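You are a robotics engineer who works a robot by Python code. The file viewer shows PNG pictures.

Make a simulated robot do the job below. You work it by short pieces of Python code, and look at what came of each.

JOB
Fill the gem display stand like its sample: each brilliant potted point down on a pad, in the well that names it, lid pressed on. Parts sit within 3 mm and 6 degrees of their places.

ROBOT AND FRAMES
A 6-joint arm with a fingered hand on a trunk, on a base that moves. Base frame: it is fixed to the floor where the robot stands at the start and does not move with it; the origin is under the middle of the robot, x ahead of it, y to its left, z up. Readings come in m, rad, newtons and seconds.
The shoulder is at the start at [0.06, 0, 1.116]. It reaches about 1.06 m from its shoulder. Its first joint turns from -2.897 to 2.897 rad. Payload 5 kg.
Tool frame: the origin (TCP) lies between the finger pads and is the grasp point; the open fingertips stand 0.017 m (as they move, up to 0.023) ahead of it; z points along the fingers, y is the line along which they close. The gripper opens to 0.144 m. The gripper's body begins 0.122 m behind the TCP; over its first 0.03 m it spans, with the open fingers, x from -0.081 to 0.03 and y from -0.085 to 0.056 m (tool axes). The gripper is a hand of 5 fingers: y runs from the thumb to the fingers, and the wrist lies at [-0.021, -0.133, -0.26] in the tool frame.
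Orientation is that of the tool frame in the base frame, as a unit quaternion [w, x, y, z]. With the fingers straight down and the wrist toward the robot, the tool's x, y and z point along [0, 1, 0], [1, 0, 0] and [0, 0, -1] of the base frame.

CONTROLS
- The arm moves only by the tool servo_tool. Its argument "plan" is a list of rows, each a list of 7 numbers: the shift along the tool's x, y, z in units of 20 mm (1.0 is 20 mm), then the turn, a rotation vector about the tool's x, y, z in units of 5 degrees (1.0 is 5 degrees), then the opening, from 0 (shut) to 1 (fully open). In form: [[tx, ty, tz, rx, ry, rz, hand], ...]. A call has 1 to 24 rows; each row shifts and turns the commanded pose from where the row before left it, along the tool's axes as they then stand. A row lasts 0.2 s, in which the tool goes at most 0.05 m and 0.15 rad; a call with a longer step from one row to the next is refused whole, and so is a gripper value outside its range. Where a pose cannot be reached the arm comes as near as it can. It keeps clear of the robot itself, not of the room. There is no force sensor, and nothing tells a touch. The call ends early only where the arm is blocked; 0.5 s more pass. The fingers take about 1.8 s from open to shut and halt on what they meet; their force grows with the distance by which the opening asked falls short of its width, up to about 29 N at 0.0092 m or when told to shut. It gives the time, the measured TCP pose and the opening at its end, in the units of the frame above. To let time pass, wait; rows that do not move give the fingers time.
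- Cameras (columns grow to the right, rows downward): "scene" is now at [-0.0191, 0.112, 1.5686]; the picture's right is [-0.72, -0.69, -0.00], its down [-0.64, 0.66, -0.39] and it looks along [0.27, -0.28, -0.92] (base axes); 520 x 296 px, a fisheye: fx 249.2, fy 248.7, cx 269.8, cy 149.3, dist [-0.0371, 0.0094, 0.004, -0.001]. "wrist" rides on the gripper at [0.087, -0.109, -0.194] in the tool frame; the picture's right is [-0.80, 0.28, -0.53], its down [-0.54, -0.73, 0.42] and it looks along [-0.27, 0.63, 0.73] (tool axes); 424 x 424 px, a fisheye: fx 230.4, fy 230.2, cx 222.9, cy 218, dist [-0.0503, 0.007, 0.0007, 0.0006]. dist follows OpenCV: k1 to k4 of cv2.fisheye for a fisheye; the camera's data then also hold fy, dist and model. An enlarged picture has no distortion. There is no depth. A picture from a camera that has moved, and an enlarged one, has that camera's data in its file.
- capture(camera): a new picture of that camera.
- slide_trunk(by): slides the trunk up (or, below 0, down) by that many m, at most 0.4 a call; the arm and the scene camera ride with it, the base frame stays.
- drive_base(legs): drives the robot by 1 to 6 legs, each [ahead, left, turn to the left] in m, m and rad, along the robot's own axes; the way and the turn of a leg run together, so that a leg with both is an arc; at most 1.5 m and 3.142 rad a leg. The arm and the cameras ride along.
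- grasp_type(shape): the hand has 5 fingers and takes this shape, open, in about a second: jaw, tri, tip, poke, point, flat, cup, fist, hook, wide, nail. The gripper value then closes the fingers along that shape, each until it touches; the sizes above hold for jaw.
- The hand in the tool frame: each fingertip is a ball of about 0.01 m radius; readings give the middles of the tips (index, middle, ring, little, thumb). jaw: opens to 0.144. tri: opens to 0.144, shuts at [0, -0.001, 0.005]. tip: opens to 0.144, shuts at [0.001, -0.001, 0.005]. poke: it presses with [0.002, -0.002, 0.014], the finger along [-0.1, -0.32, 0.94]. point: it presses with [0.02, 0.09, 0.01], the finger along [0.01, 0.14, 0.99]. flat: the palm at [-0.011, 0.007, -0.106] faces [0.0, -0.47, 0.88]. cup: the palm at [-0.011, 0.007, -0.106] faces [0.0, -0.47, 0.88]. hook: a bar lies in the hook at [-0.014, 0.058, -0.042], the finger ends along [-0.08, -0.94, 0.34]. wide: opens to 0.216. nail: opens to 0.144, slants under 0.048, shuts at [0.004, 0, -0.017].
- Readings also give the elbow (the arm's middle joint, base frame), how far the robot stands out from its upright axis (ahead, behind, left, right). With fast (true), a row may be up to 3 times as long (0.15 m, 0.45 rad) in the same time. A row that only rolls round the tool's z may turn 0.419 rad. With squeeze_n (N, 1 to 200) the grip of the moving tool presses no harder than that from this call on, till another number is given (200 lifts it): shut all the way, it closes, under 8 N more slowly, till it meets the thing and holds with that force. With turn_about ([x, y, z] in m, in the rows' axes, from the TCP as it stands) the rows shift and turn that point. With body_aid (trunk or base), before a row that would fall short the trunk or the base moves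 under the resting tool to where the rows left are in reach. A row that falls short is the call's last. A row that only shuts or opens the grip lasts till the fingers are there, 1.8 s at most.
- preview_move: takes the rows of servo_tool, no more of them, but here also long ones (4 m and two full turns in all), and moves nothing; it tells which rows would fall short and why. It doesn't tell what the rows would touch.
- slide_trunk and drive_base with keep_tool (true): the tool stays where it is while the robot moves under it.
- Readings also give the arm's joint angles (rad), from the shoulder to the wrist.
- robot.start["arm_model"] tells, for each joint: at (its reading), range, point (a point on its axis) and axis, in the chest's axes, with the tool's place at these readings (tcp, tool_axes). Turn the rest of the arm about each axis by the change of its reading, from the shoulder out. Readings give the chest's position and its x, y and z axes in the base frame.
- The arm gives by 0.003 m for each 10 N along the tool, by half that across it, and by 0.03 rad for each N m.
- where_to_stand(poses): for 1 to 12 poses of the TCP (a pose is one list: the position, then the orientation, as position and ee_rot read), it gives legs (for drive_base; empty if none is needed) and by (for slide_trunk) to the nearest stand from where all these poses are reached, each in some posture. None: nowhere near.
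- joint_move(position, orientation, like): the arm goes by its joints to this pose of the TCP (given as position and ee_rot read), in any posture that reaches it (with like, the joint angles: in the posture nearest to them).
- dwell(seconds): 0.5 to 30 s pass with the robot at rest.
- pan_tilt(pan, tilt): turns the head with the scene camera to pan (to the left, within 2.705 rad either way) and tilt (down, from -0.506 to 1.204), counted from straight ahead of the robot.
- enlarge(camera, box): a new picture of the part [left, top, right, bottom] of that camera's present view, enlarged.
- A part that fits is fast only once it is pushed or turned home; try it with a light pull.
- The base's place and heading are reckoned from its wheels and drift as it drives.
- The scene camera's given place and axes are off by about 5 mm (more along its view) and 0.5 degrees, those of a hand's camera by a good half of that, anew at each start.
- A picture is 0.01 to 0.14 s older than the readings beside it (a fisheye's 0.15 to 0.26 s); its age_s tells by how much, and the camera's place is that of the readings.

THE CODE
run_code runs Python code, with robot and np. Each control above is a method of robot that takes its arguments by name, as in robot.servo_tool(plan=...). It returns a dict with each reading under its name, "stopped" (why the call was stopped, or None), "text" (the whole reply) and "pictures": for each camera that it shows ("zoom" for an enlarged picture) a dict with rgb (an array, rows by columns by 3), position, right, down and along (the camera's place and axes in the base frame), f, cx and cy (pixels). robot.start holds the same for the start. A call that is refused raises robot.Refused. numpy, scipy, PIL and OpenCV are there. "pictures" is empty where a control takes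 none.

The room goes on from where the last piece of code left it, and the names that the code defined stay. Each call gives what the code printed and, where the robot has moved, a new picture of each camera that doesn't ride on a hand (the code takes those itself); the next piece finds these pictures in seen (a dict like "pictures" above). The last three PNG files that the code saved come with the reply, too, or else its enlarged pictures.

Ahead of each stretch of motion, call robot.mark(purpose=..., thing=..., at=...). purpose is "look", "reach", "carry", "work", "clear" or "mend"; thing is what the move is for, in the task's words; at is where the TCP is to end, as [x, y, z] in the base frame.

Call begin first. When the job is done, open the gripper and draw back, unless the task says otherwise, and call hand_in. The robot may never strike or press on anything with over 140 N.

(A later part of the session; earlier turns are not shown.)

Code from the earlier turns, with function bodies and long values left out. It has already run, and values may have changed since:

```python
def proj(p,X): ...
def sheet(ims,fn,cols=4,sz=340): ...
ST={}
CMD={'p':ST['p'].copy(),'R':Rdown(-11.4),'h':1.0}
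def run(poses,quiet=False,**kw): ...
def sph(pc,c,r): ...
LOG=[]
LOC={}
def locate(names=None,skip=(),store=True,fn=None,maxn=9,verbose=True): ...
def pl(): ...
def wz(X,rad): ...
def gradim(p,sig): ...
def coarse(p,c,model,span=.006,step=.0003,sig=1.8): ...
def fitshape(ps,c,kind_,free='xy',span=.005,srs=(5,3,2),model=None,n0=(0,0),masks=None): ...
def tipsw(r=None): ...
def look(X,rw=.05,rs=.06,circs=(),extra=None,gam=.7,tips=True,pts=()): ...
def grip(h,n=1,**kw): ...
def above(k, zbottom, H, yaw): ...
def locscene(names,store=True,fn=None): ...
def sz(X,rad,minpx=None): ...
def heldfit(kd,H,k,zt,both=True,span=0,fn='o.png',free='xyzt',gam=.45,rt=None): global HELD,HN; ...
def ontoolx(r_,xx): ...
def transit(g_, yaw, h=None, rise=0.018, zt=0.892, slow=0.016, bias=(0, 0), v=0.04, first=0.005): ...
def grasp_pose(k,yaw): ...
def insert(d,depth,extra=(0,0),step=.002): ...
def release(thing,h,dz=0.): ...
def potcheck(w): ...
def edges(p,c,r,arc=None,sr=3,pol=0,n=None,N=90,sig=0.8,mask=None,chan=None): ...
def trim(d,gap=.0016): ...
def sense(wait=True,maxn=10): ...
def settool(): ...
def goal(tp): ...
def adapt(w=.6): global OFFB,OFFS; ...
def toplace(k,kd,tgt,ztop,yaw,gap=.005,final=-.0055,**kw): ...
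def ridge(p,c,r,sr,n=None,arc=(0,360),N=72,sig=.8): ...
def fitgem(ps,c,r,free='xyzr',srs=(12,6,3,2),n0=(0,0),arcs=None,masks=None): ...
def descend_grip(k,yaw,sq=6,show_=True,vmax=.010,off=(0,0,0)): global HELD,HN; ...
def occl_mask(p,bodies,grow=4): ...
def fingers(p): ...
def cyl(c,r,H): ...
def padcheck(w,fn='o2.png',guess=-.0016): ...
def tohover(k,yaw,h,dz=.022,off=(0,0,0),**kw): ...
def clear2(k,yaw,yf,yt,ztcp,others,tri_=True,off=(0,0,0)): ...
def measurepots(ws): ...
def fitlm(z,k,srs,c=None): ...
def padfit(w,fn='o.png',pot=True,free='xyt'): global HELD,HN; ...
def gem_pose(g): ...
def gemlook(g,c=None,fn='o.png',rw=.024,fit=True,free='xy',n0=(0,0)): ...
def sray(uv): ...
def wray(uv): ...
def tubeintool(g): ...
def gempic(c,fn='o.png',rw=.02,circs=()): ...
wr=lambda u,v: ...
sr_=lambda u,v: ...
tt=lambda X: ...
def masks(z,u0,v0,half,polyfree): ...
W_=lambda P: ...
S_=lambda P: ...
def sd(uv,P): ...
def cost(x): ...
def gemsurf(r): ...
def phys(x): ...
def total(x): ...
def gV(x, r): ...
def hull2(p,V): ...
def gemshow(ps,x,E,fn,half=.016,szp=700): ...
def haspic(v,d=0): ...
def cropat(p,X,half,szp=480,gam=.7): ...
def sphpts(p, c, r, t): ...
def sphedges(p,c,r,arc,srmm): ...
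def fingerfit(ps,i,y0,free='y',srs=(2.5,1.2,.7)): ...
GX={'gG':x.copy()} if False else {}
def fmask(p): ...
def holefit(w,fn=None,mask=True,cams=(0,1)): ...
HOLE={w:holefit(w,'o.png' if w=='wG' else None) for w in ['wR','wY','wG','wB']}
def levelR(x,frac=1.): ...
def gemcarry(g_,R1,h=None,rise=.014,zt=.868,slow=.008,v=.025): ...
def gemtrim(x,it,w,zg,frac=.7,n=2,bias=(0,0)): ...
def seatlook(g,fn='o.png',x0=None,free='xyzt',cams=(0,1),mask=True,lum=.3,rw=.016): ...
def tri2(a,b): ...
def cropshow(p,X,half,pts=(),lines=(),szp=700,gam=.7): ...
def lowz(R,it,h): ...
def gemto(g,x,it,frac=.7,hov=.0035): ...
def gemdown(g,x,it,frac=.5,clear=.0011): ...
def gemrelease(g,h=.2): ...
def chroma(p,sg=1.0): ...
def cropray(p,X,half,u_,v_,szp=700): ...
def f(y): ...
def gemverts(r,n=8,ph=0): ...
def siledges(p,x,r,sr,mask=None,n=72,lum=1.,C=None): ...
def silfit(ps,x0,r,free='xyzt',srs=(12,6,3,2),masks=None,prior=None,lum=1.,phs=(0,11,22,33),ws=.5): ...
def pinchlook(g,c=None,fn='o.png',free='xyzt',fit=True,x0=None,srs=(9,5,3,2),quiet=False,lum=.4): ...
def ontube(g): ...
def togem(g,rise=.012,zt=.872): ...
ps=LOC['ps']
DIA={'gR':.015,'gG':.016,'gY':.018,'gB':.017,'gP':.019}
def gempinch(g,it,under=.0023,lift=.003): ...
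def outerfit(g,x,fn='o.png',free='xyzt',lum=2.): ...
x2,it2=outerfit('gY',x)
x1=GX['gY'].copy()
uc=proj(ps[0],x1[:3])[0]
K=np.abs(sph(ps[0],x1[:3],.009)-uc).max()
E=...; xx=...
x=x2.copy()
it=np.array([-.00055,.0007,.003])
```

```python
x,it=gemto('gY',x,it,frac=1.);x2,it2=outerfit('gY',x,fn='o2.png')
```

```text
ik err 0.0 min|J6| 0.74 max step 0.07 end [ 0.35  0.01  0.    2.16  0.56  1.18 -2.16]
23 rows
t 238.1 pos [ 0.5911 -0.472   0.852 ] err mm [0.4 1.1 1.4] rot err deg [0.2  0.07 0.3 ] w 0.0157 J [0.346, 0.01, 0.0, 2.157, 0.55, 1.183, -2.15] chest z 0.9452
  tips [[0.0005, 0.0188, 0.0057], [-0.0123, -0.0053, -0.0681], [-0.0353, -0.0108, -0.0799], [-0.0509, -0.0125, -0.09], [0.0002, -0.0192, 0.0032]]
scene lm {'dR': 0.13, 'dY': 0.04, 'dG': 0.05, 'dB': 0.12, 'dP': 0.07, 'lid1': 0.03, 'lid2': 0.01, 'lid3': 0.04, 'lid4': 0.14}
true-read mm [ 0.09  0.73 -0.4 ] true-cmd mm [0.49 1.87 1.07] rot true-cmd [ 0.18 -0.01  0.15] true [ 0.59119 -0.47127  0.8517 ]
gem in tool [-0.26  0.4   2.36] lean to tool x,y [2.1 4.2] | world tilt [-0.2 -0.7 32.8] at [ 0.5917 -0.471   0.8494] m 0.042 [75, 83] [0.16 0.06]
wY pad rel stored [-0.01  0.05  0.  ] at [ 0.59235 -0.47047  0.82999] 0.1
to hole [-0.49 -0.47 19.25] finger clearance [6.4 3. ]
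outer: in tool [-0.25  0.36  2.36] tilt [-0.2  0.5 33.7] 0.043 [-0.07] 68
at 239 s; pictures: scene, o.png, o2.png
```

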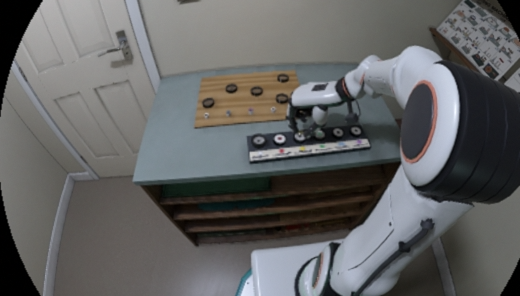

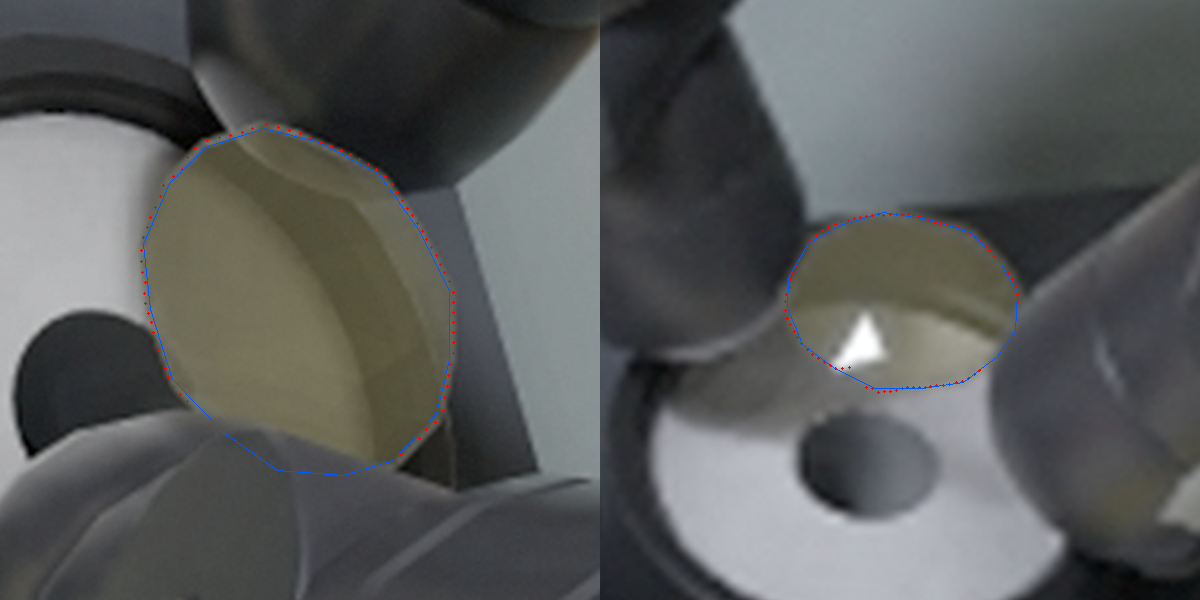

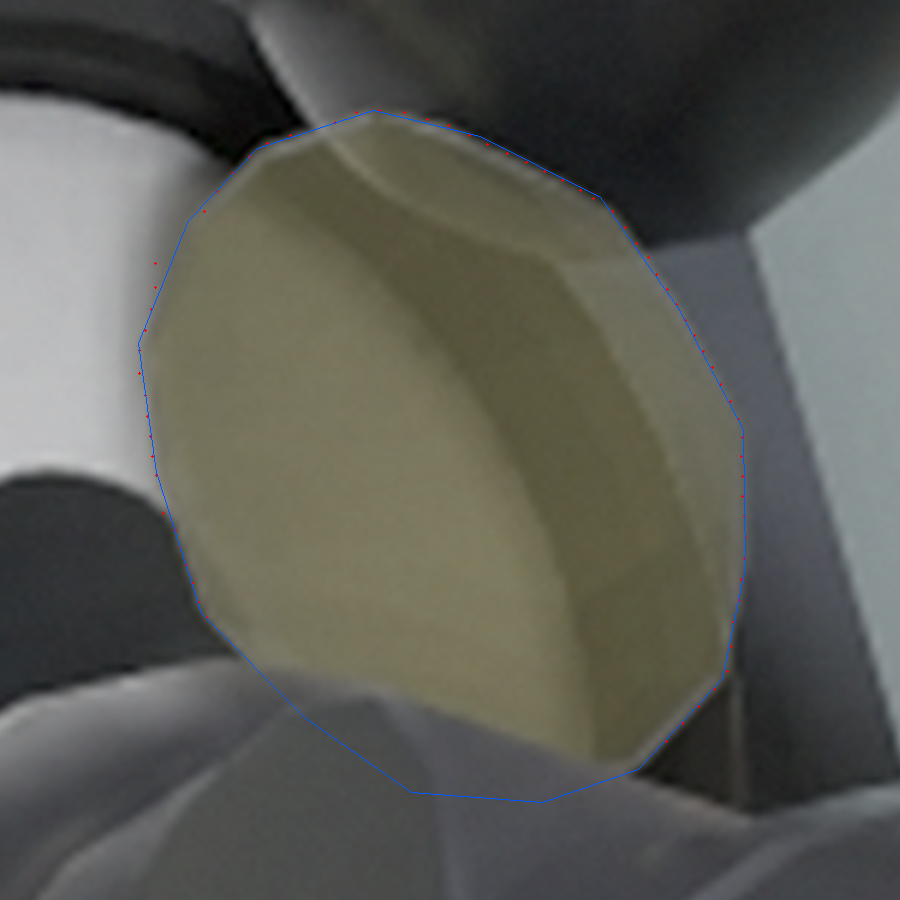

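```python
HOLE['wY'][:2]=[.5923,-.4705];x[3:5]=np.radians([-.2,0])
x,it=gemdown('gY',x,it,frac=0.,clear=.001)
```

```text
scene lm {'dR': 0.13, 'dY': 0.04, 'dG': 0.05, 'dB': 0.12, 'dP': 0.07, 'lid1': 0.03, 'lid2': 0.01, 'lid3': 0.04, 'lid4': 0.15}
true-read mm [-0.52  0.33  0.06] true-cmd mm [0.72 1.48 1.26] rot true-cmd [0.21 0.05 0.12] true [ 0.59198 -0.47117  0.84986]
gem in tool [-0.24  0.39  2.36] lean to tool x,y [1.8 4.2] | world tilt [ -0.1  -0.4 -12.1] at [ 0.5925 -0.4709  0.8475] m 0.046 [75, 86] [0.17 0.08]
to hole [ 0.21 -0.39 17.42] finger clearance [4.6 1.2]
at 240 s; pictures: scene, o.png
```

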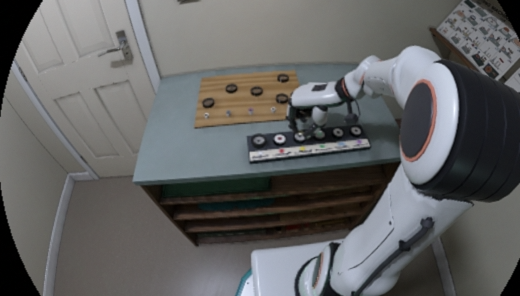

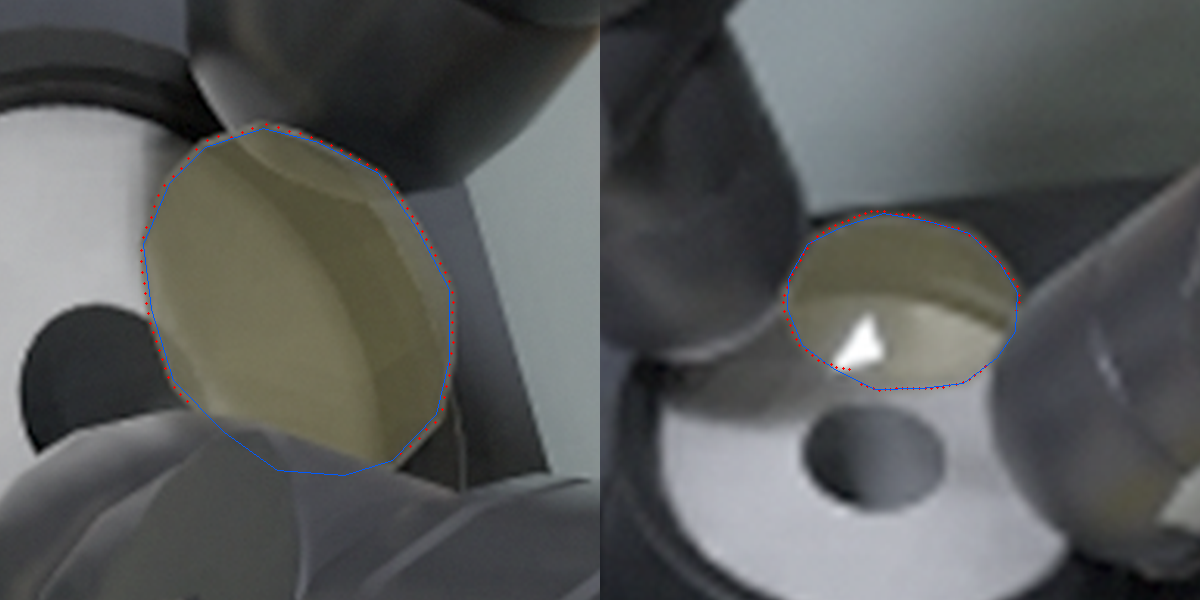

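```python
def gemnudge(g,x,it,gain=1.):
    w='w'+g[1];d=np.r_[(HOLE[w][:2]-x[:2])*gain,0];run([(CMD['p']+d,CMD['R'],CMD['h'])],quiet=True);sense()
    x,it,nt=pinchlook(g,x0=x,fn=None);print('to hole',((x[:3]-HOLE[w])*1e3).round(2));return x,it
x,it=gemnudge('gY',x,it,1.1)
if np.linalg.norm(x[:2]-HOLE['wY'][:2])<.00035: xs=gemrelease('gY',.23)
```

```text
scene lm {'dR': 0.13, 'dY': 0.04, 'dG': 0.05, 'dB': 0.12, 'dP': 0.07, 'lid1': 0.03, 'lid2': 0.01, 'lid3': 0.03, 'lid4': 0.14}
true-read mm [-0.33  0.48 -0.02] true-cmd mm [0.54 1.4  0.78] rot true-cmd [0.2  0.03 0.12] true [ 0.59157 -0.47082  0.84938]
gem in tool [-0.22  0.42  2.38] lean to tool x,y [1.9 4.1] | world tilt [ -0.   -0.6 -11.6] at [ 0.5921 -0.4705  0.847 ] m 0.044 [77, 87] [0.16 0.07]
to hole [-0.19 -0.   16.92]
scene lm {'dR': 0.13, 'dY': 0.04, 'dG': 0.05, 'dB': 0.12, 'dP': 0.07, 'lid1': 0.02, 'lid2': 0.01, 'lid3': 0.04, 'lid4': 0.14}
true-read mm [-0.3   0.49 -0.05] true-cmd mm [0.57 1.4  0.75] rot true-cmd [0.2  0.04 0.12] true [ 0.5916  -0.47081  0.84935]
gY rel hole [-0.06 -0.04  3.51] tilt [-2.1  2.5] = 3.3 m 0.022 [96, 96]
at 242 s; pictures: scene, o.png
```

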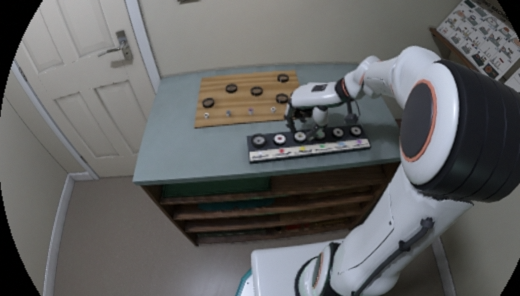

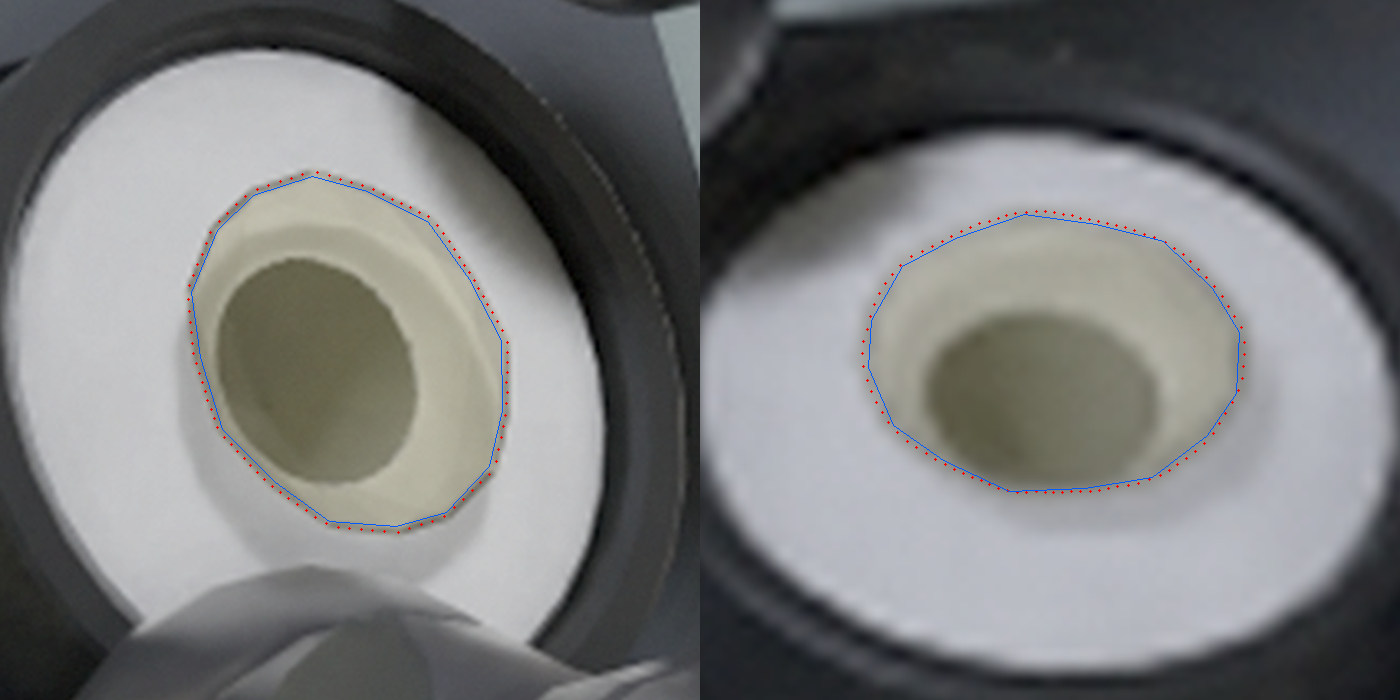

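```python
SEAT={'gY':xs}
for g in('gR',):
    try: SEAT[g]=seatlook(g,fn=None,lum=.5,rw=.012,mask=False)
    except Exception as e:print(e)
x,it=togem('gB');x2,it2=outerfit('gB',x,fn='o2.png')
```

```text
gR rel hole [-0.19  0.33  2.01] tilt [3.2 4. ] = 5.1 m 0.024 [96, 96]
ik err 0.0 min|J6| 0.8 max step 0.1 end [-0.2   0.36  0.    1.74  0.52  0.8  -1.49]
19 rows
t 246.9 pos [ 0.7715 -0.2788  0.8304] err mm [1.2 1.2 2. ] rot err deg [ 0.32 -0.13  0.33] w 0.0249 J [-0.201, 0.356, 0.0, 1.742, 0.531, 0.806, -1.496] chest z 0.945
  tips [[0.0009, 0.0226, 0.0059], [-0.0126, -0.0053, -0.067], [-0.0348, -0.0104, -0.0788], [-0.0501, -0.0125, -0.0878], [0.0002, -0.0238, 0.0038]]
scene lm {'dR': 0.09, 'dY': 0.01, 'dG': 0.02, 'lid1': 0.11, 'lid3': 0.08, 'lid4': 0.08}
true-read mm [-0.11  0.58  0.25] true-cmd mm [1.07 1.86 2.19] rot true-cmd [ 0.34 -0.24  0.1 ] true [ 0.77139 -0.27812  0.83055]
gem in tool [ 0.14 -0.54  2.91] lean to tool x,y [0.1 0.4] | world tilt [ 0.   0.  34.4] at [ 0.7709 -0.2784  0.8276] m 0.039 [96, 94] [-0.   -0.03]
r 8.45 rel tube [-0.33 -0.07  4.36]
gem in tool [ 0.14 -0.52  2.93] lean to tool x,y [0.8 1.3] | world tilt [-1.2  0.1 33.9] at [ 0.7709 -0.2784  0.8276] m 0.032 [96, 95] [ 0.01 -0.03]
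outer: in tool [ 0.13 -0.54  2.91] tilt [-0.9 -0.1 34.1] 0.029 [-0.11] 93
at 247 s; pictures: scene, o.png, o2.png
```

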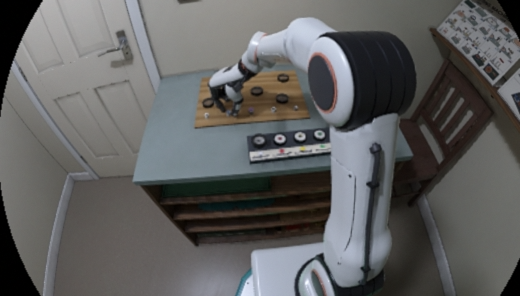

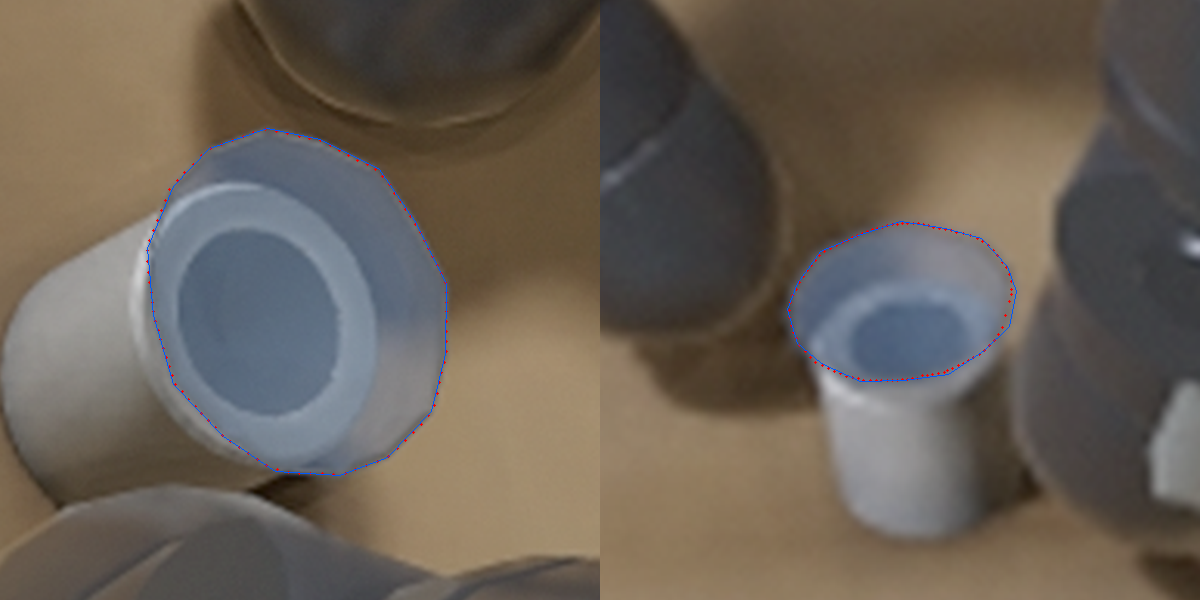

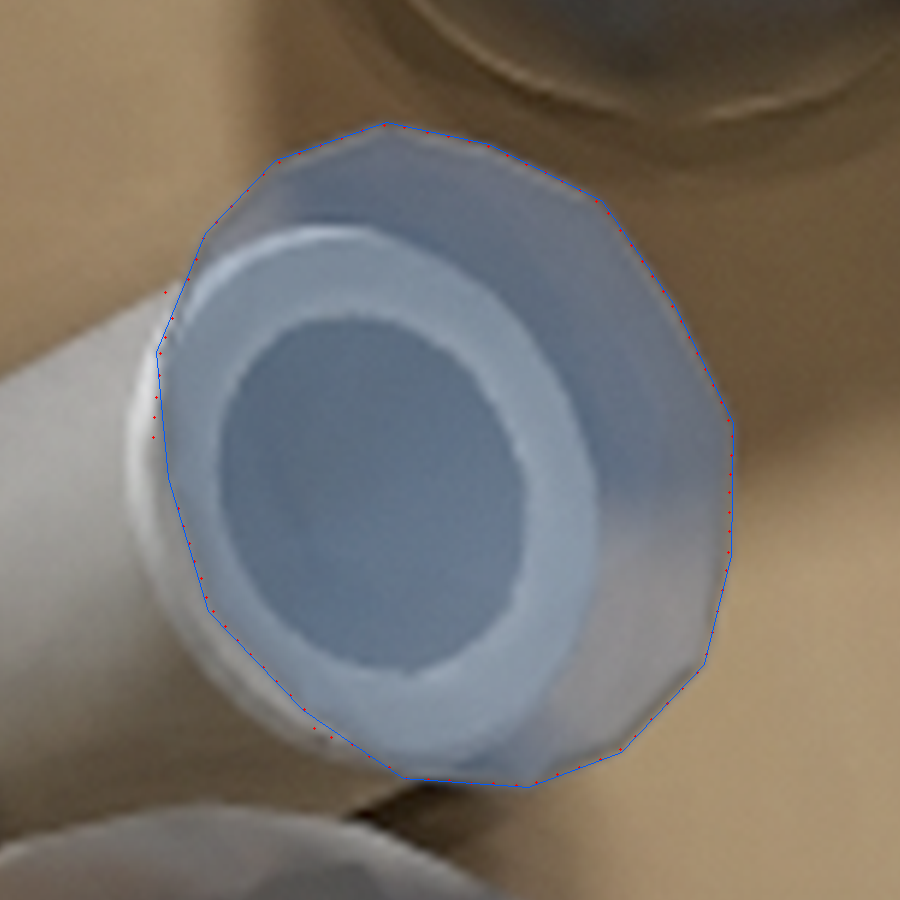

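```python
GOFF=np.array([-.0004,.0001,.0026])
x,it=gempinch('gB',np.array([.00005,-.0004,.0031]));x2,it2=outerfit('gB',x,fn='o2.png')
```

```text
t 250.1 pos [ 0.771  -0.2783  0.8336] err mm [1.3 1.7 2.7] rot err deg [ 0.32 -0.13  0.33] w 0.0133 J [-0.202, 0.349, 0.0, 1.744, 0.524, 0.81, -1.489] chest z 0.9449
  tips [[0.0009, 0.0173, 0.0057], [-0.0121, -0.0048, -0.0694], [-0.0353, -0.0098, -0.0798], [-0.0519, -0.011, -0.09], [-0.0003, -0.0189, 0.0039]]
scene lm {'dR': 0.09, 'dY': 0.0, 'dG': 0.03, 'lid1': 0.1, 'lid3': 0.05, 'lid4': 0.06}
true-read mm [-0.45  1.39 -0.26] true-cmd mm [0.8  3.   2.38] rot true-cmd [ 0.23 -0.22  0.08] true [ 0.77045 -0.27701  0.83324]
gem in tool [-0.37 -0.45  2.  ] lean to tool x,y [ 1.6 -0. ] | world tilt [-0.9 -1.4 32.7] at [ 0.7704 -0.2776  0.8312] m 0.045 [69, 69] [-0.15 -0.22]
h 0.1021 gem rose 3.6
outer: in tool [-0.39 -0.56  2.  ] tilt [ 1.8 -0.5 36. ] 0.036 [-0.14] 58
at 251 s; pictures: scene, o.png, o2.png
```

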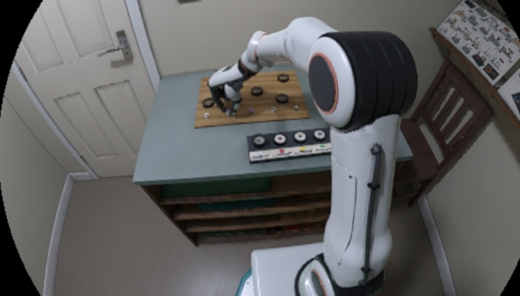

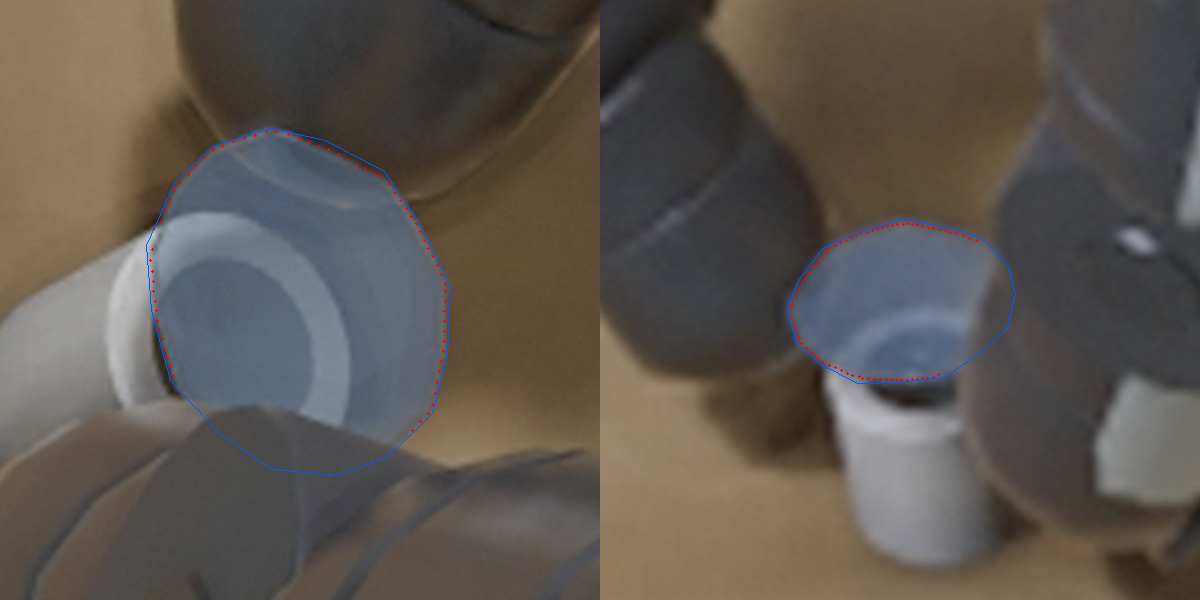

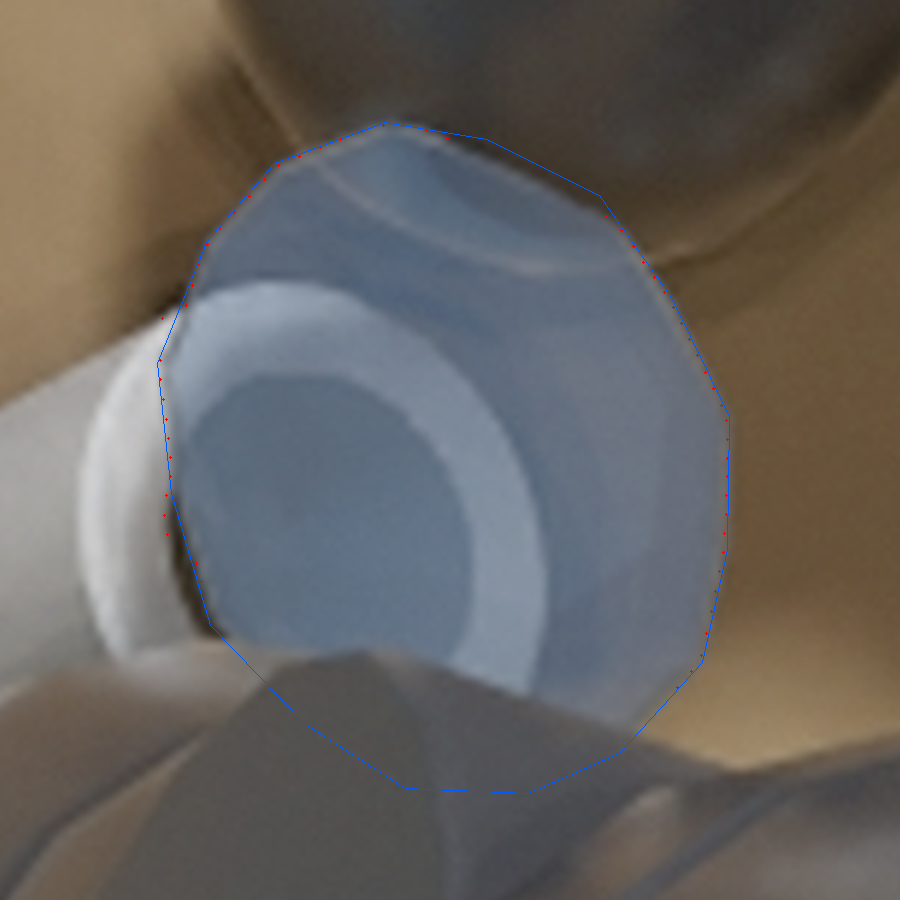

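```python
x[3:5]=np.radians([.5,-.8]);it=np.array([-.0004,-.0003,.0021])
x,it=gemto('gB',x,it,frac=1.,hov=.0032);x2,it2=outerfit('gB',x,fn='o2.png')
SEAT['gG']=seatlook('gG',fn=None,lum=.5,rw=.012,mask=False)
```

```text
ik err 0.0 min|J6| 0.81 max step 0.06 end [ 0.55  0.15  0.    1.97  0.34  1.33 -2.26]
24 rows
t 256.3 pos [ 0.5732 -0.5957  0.8505] err mm [1.4 1.5 2. ] rot err deg [ 0.08 -0.01 -0.03] w 0.0133 J [0.545, 0.141, 0.0, 1.97, 0.344, 1.321, -2.25] chest z 0.9466
  tips [[0.0009, 0.0173, 0.0057], [-0.012, -0.0054, -0.0687], [-0.0353, -0.0098, -0.0798], [-0.0519, -0.011, -0.09], [-0.0003, -0.0189, 0.0039]]
scene lm {'dR': 0.08, 'dY': 0.02, 'dG': 0.01, 'dB': 0.21, 'dP': 0.14, 'lid1': 0.11, 'lid2': 0.08, 'lid3': 0.09, 'lid4': 0.06}
true-read mm [-1.36  0.93 -0.89] true-cmd mm [0.04 2.54 1.24] rot true-cmd [ 0.08 -0.12 -0.17] true [ 0.57184 -0.59467  0.84971]
gem in tool [-0.71 -0.14  2.64] lean to tool x,y [ 1.5 -1.5] | world tilt [-0.5 -1.5 33.2] at [ 0.5722 -0.5953  0.8471] m 0.038 [64, 82] [-0.23 -0.38]
wB pad rel stored [ 0.05 -0.06  0.  ] at [ 0.57258 -0.59591  0.83025] 0.067
to hole [-0.31  0.48 16.77] finger clearance [2.8 3.1]
outer: in tool [-0.82 -0.3   2.64] tilt [ 2.   1.  35.9] 0.022 [-0.05] 57
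gG rel hole [-0.23 -0.01  2.7 ] tilt [1.8 3.6] = 4.0 m 0.03 [96, 96]
at 257 s; pictures: scene, o.png, o2.png
```

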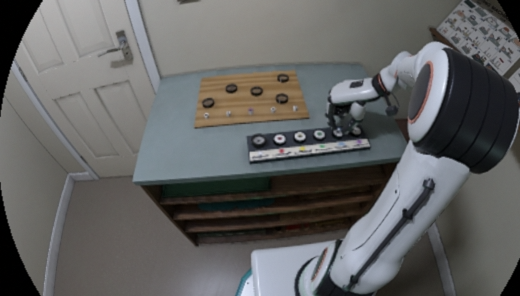

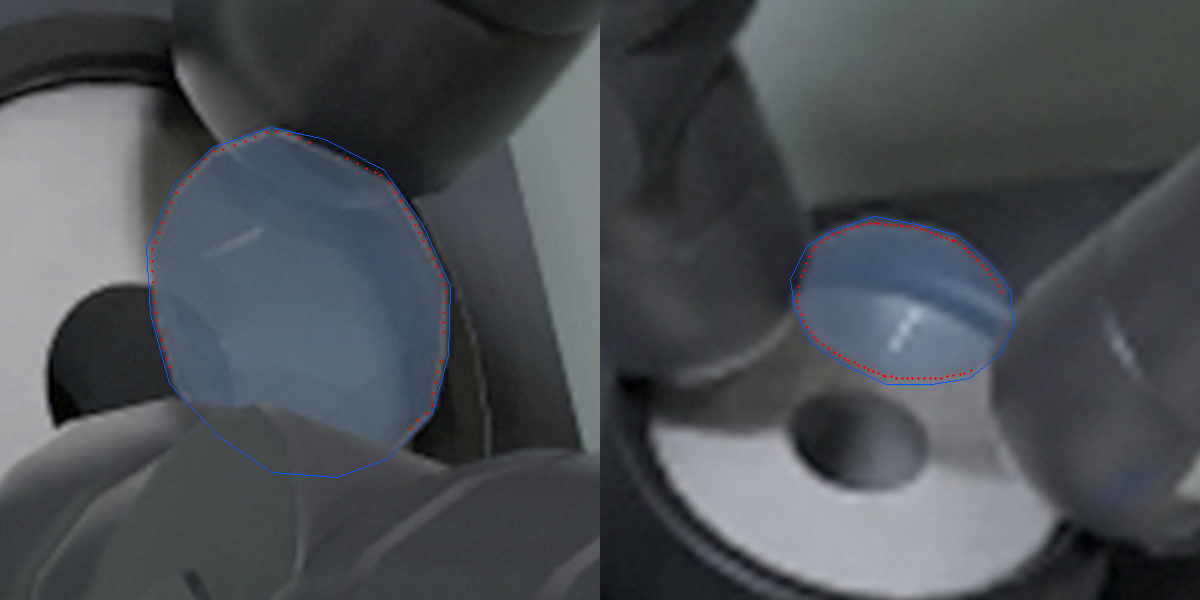

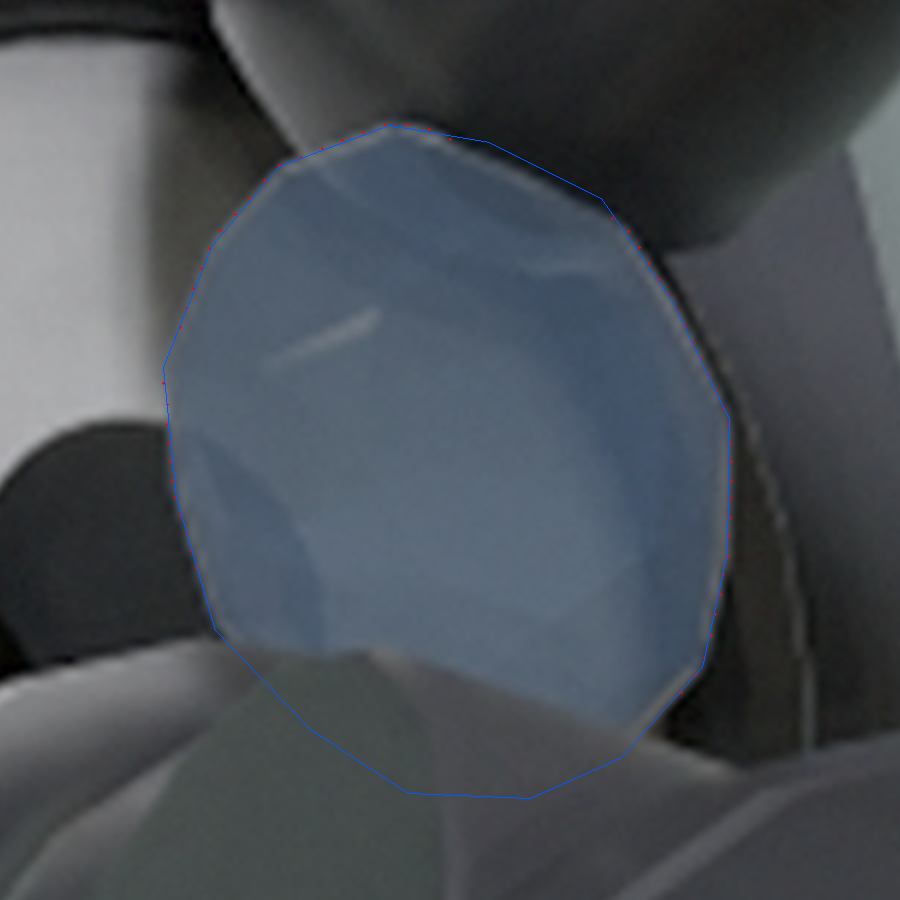

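```python
x[:2]=(x[:2]+x2[:2])/2;x[3:5]=np.radians([1,0]);it=(it+it2)/2
x,it=gemdown('gB',x,it,frac=0.,clear=.001);x2,it2=outerfit('gB',x,fn=None);d=(x[:2]+x2[:2])/2-HOLE['wB'][:2];print(d*1e3)
if np.linalg.norm(d)<.0003: SEAT['gB']=gemrelease('gB',.22)
```

```text
scene lm {'dR': 0.08, 'dY': 0.02, 'dG': 0.01, 'dB': 0.21, 'dP': 0.14, 'lid1': 0.11, 'lid2': 0.07, 'lid3': 0.09, 'lid4': 0.08}
true-read mm [ 0.21 -0.05 -0.88] true-cmd mm [0.09 2.74 0.89] rot true-cmd [ 0.09 -0.11 -0.17] true [ 0.57221 -0.59485  0.84752]
gem in tool [-0.7  -0.16  2.59] lean to tool x,y [ 1.4 -1.5] | world tilt [-0.4 -1.4 34. ] at [ 0.5726 -0.5955  0.8449] m 0.042 [63, 82] [-0.22 -0.37]
to hole [ 0.04  0.28 14.63] finger clearance [0.7 0.9]
outer: in tool [-0.78 -0.25  2.59] tilt [ 1.4  0.5 34.8] 0.022 [-0.09] 59
[0.03883 0.22642]
scene lm {'dR': 0.08, 'dY': 0.02, 'dG': 0.01, 'dB': 0.21, 'dP': 0.15, 'lid1': 0.1, 'lid2': 0.07, 'lid3': 0.09, 'lid4': 0.08}
true-read mm [ 0.23 -0.09 -0.83] true-cmd mm [0.11 2.71 0.95] rot true-cmd [ 0.1  -0.12 -0.17] true [ 0.57223 -0.59489  0.84757]
gB rel hole [-0.87 -0.58  3.11] tilt [4.2 0.4] = 4.2 m 0.039 [96, 96]
at 260 s; pictures: scene, o.png
```

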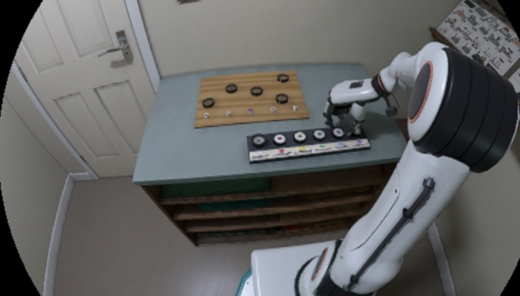

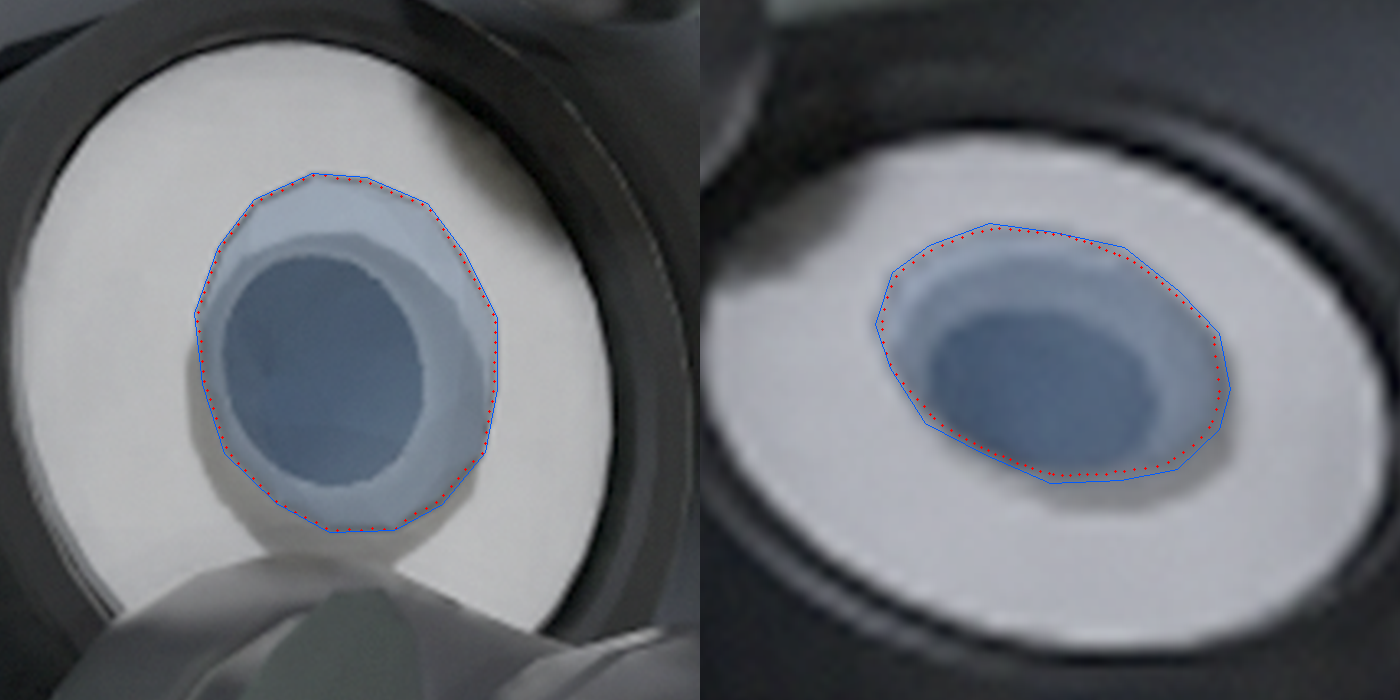

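```python
HOLE['wB']=holefit('wB');HOLE['wP']=holefit('wP',cams=(1,))
x,it=togem('gP');x2,it2=outerfit('gP',x,fn='o2.png')
```

```text
wB pad rel stored [-0.69 -0.7  -0.12] at [ 0.57184 -0.59655  0.83013] 0.055
wP pad rel stored [-0.01  0.03  0.  ] at [ 0.56134 -0.65965  0.83031] 0.027
ik err 0.0 min|J6| 0.89 max step 0.08 end [-0.05  0.33  0.    1.78  0.54  0.89 -1.66]
20 rows
t 264.0 pos [ 0.7569 -0.3537  0.8303] err mm [1.3 3.3 1.2] rot err deg [0.04 0.11 0.08] w 0.0242 J [-0.058, 0.332, 0.0, 1.777, 0.532, 0.895, -1.658] chest z 0.9459
  tips [[-0.0001, 0.0234, 0.0058], [-0.012, -0.0055, -0.0657], [-0.0354, -0.0104, -0.0787], [-0.0524, -0.0117, -0.0868], [-0.0001, -0.0244, 0.0037]]
scene lm {'dR': 0.1, 'dY': 0.05, 'dG': 0.04, 'dB': 0.13, 'lid1': 0.01, 'lid2': 0.1, 'lid4': 0.05}
true-read mm [-0.44 -0.49 -0.46] true-cmd mm [1.01 3.09 0.84] rot true-cmd [ 0.07 -0.12 -0.05] true [ 0.75656 -0.35389  0.82994]
gem in tool [-0.6  -0.99  1.64] lean to tool x,y [-0.   0.1] | world tilt [ 0.   0.  33.7] at [ 0.7563 -0.355   0.8283] m 0.04 [95, 96] [-0.   -0.04]
r 9.48 rel tube [-0.17 -0.05  5.02]
gem in tool [-0.6  -1.    1.63] lean to tool x,y [-0.3 -0.3] | world tilt [  0.5  -0.1 -11.2] at [ 0.7563 -0.355   0.8283] m 0.04 [95, 96] [-0.01 -0.05]
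outer: in tool [-0.6  -1.02  1.64] tilt [ 0.6 -0.2 34. ] 0.019 [-0.1] 95
at 265 s; pictures: scene, o.png, o2.png
```

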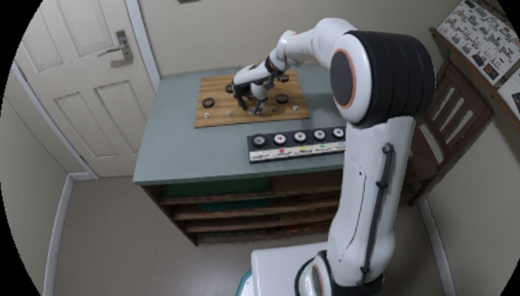

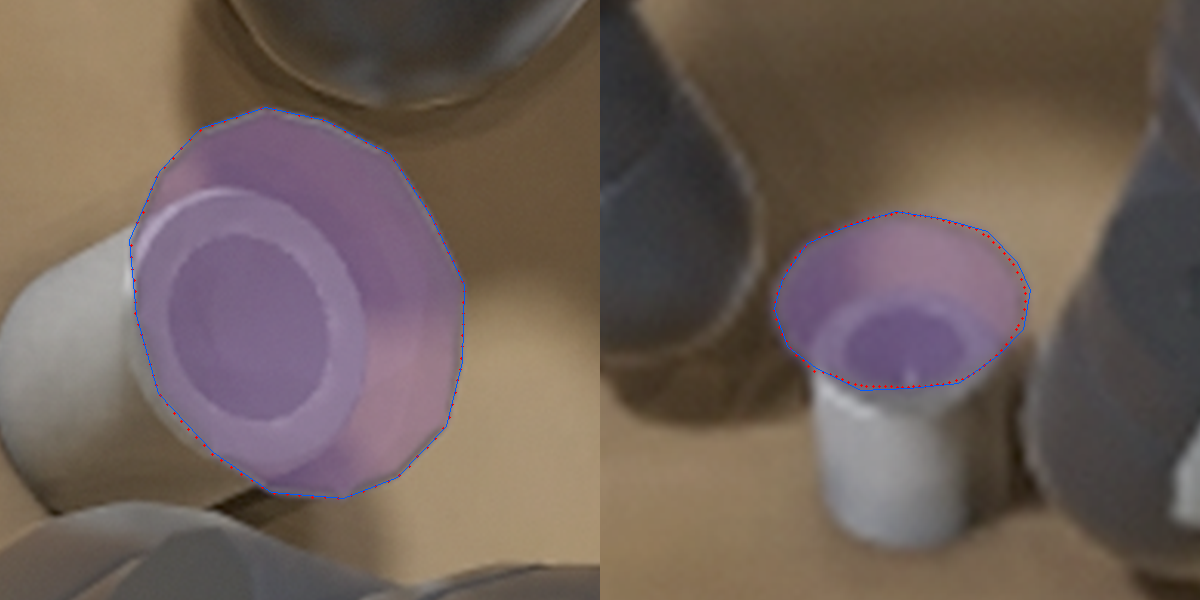

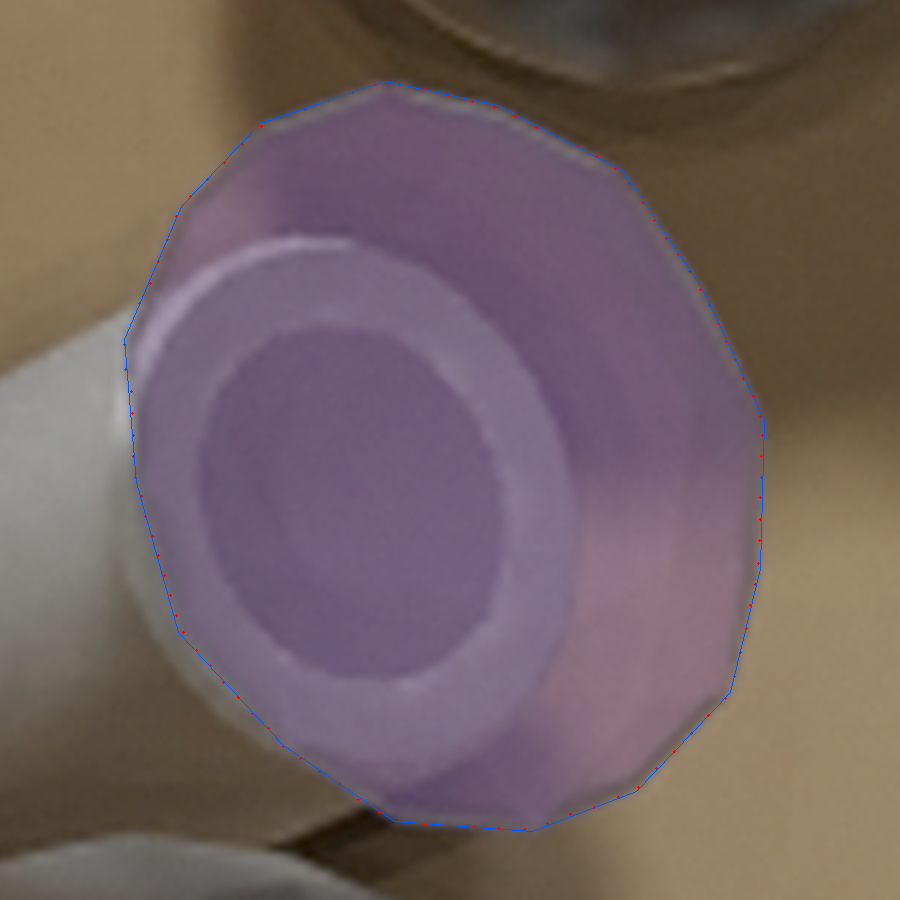

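```python
x,it=gempinch('gP',np.array([-.0006,-.0009,.0018]));x2,it2=outerfit('gP',x,fn='o2.png')
```

```text
t 271.6 pos [ 0.7559 -0.356   0.8341] err mm [0.9 1.8 1.2] rot err deg [0.15 0.06 0.08] w 0.0207 J [-0.054, 0.323, 0.0, 1.777, 0.525, 0.904, -1.656] chest z 0.9459
  tips [[0.0, 0.0167, 0.0053], [-0.0116, -0.0046, -0.0689], [-0.0354, -0.0095, -0.0816], [-0.051, -0.0118, -0.0897], [0.0005, -0.0206, 0.0041]]
scene lm {'dR': 0.09, 'dY': 0.05, 'dG': 0.07, 'dB': 0.09, 'lid1': 0.11, 'lid2': 0.2, 'lid3': 1.35, 'lid4': 0.08}
true-read mm [-0.05  1.72 -1.54] true-cmd mm [0.56 3.15 1.56] rot true-cmd [ 0.02 -0.11 -0.1 ] true [ 0.75555 -0.35468  0.83446]
gem in tool [-0.95 -0.77  5.19] lean to tool x,y [ -6.8 -15.1] | world tilt [15.8 -6.1 38.8] at [ 0.7557 -0.3559  0.8293] m 0.038 [67, 71] [-0.08 -0.18]
h 0.116 gem rose 0.97
outer: in tool [-0.94 -0.81  5.19] tilt [16.8 -5.6 39.6] 0.024 [-0.09] 66
at 272 s; pictures: scene, o.png, o2.png
```

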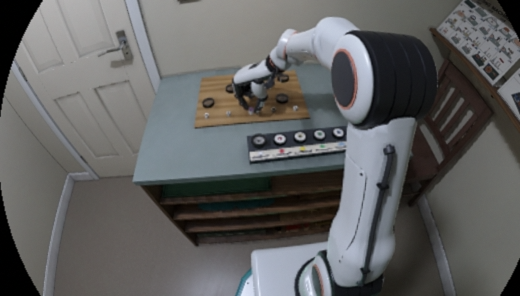

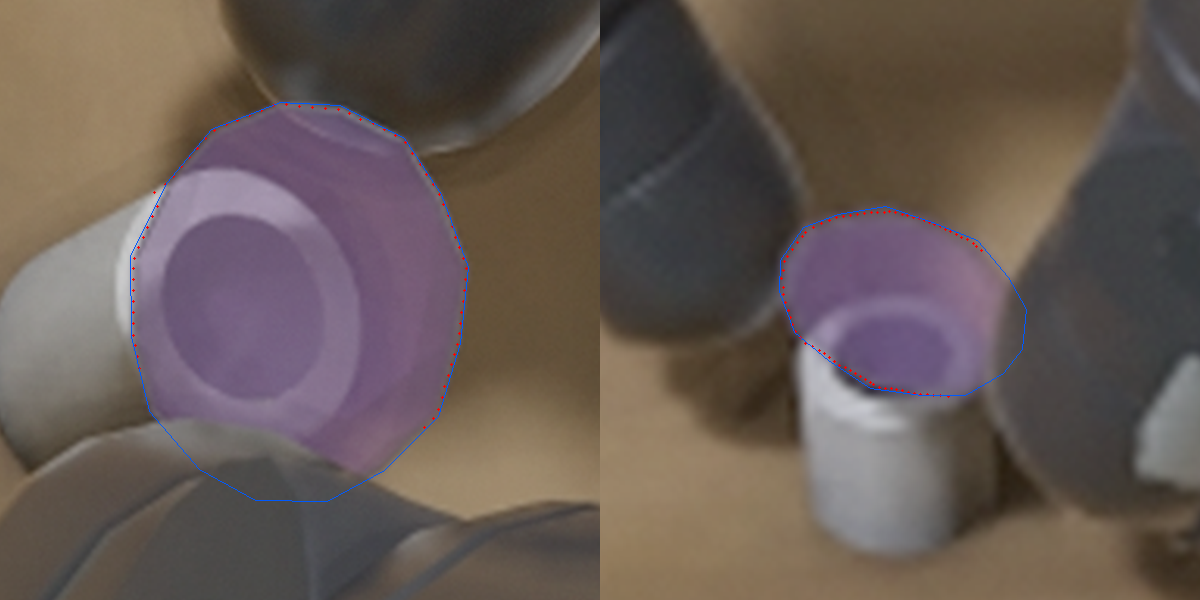

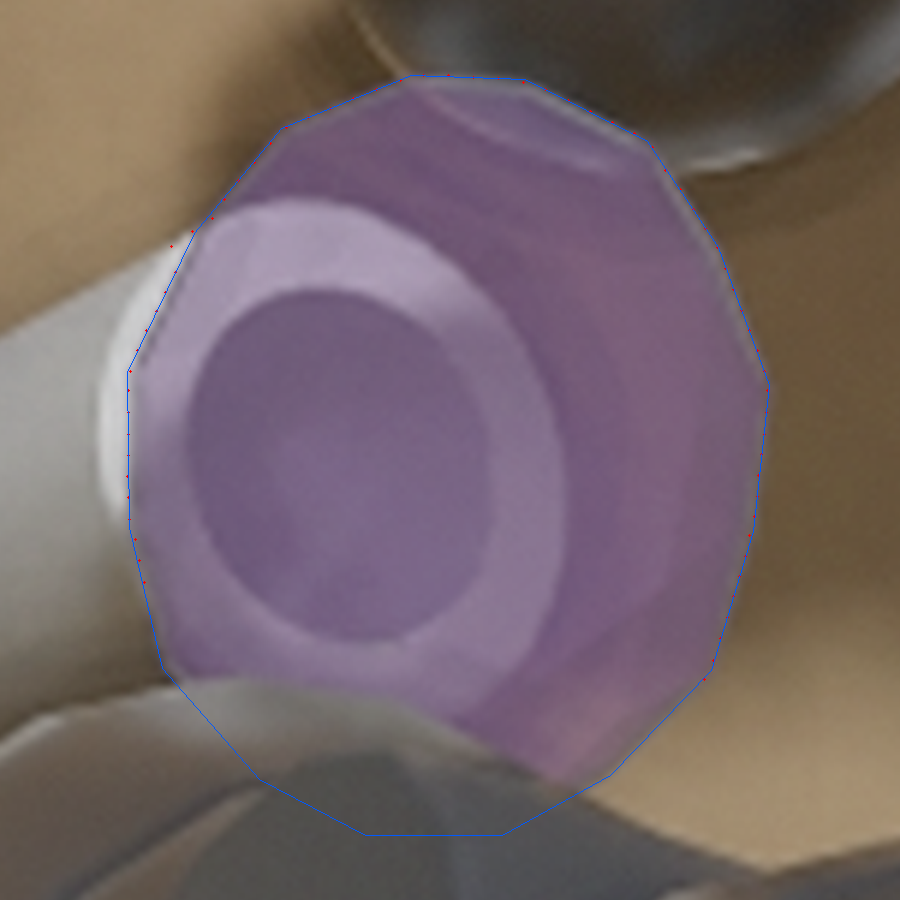

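```python
c=LOC['tp']+LOC['tR']@[0,0,.005];ps=[wz(c,.03),sz(c,.02,minpx=40)];F={}
ARC={(0,0):(70,135),(0,1):(70,160),(4,0):(50,100),(4,1):(20,75)}
for i,y0 in((0,.0177),(4,-.020)):
    F[i]=fingerfit(ps,i,y0,'y',srs=(1.5,1,.7));print(i,(F[i][0]*1e3).round(2),'inner',((abs(F[i][0][1])-F[i][0][3])*1e3).round(2),round(F[i][2],2))
sheet([cropshow(p,c,.032,pts=[F[i][1][j] for i in F],lines=[sphpts(p,LOC['tp']+LOC['tR']@F[i][0][:3],F[i][0][3],np.arange(0,361,6.)) for i in F],szp=850) for j,p in enumerate(ps)],'o.png',2,850)
print(ST['r']['text'][:600]);print([(l['t'],l['true'].round(4)) for l in LOG[-3:]])
```

```text
0 [ 0.   16.81  4.1   9.  ] inner 7.81 0.31
4 [  0.   -21.16   1.9   10.8 ] inner 10.36 0.15
time: 272.1
position: [0.7556, -0.3564, 0.836]
ee_rot: [-0.001, 0.382, 0.924, 0.001]
gripper_width: 0.0207
shape: tip
fingertips: [[0.0, 0.0167, 0.0053], [-0.0116, -0.0046, -0.0689], [-0.0354, -0.0095, -0.0816], [-0.051, -0.0118, -0.0897], [0.0005, -0.0206, 0.0041]]
joint angles: [-0.056, 0.325, 0.0, 1.775, 0.524, 0.904, -1.655]
elbow: [0.3054, -0.4104, 1.2688]
trunk travel left (down, up): [-0.355, 0.235]
robot x, y, heading: [0.097, -0.3788, -0.192]
stands out: [0.732, 0.319, 0.319, 0.319]
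chest position: [0.0985, -0.3784, 0.9459]
chest axes: [[0.9803, -0.1976, -0.0012], [0.1976, 0.9803, -0.
[(259.7, array([ 0.5722, -0.5949,  0.8476])), (264.5, array([ 0.7566, -0.3539,  0.8299])), (272.1, array([ 0.7556, -0.3547,  0.8345]))]
at 272 s; pictures: o.png
```

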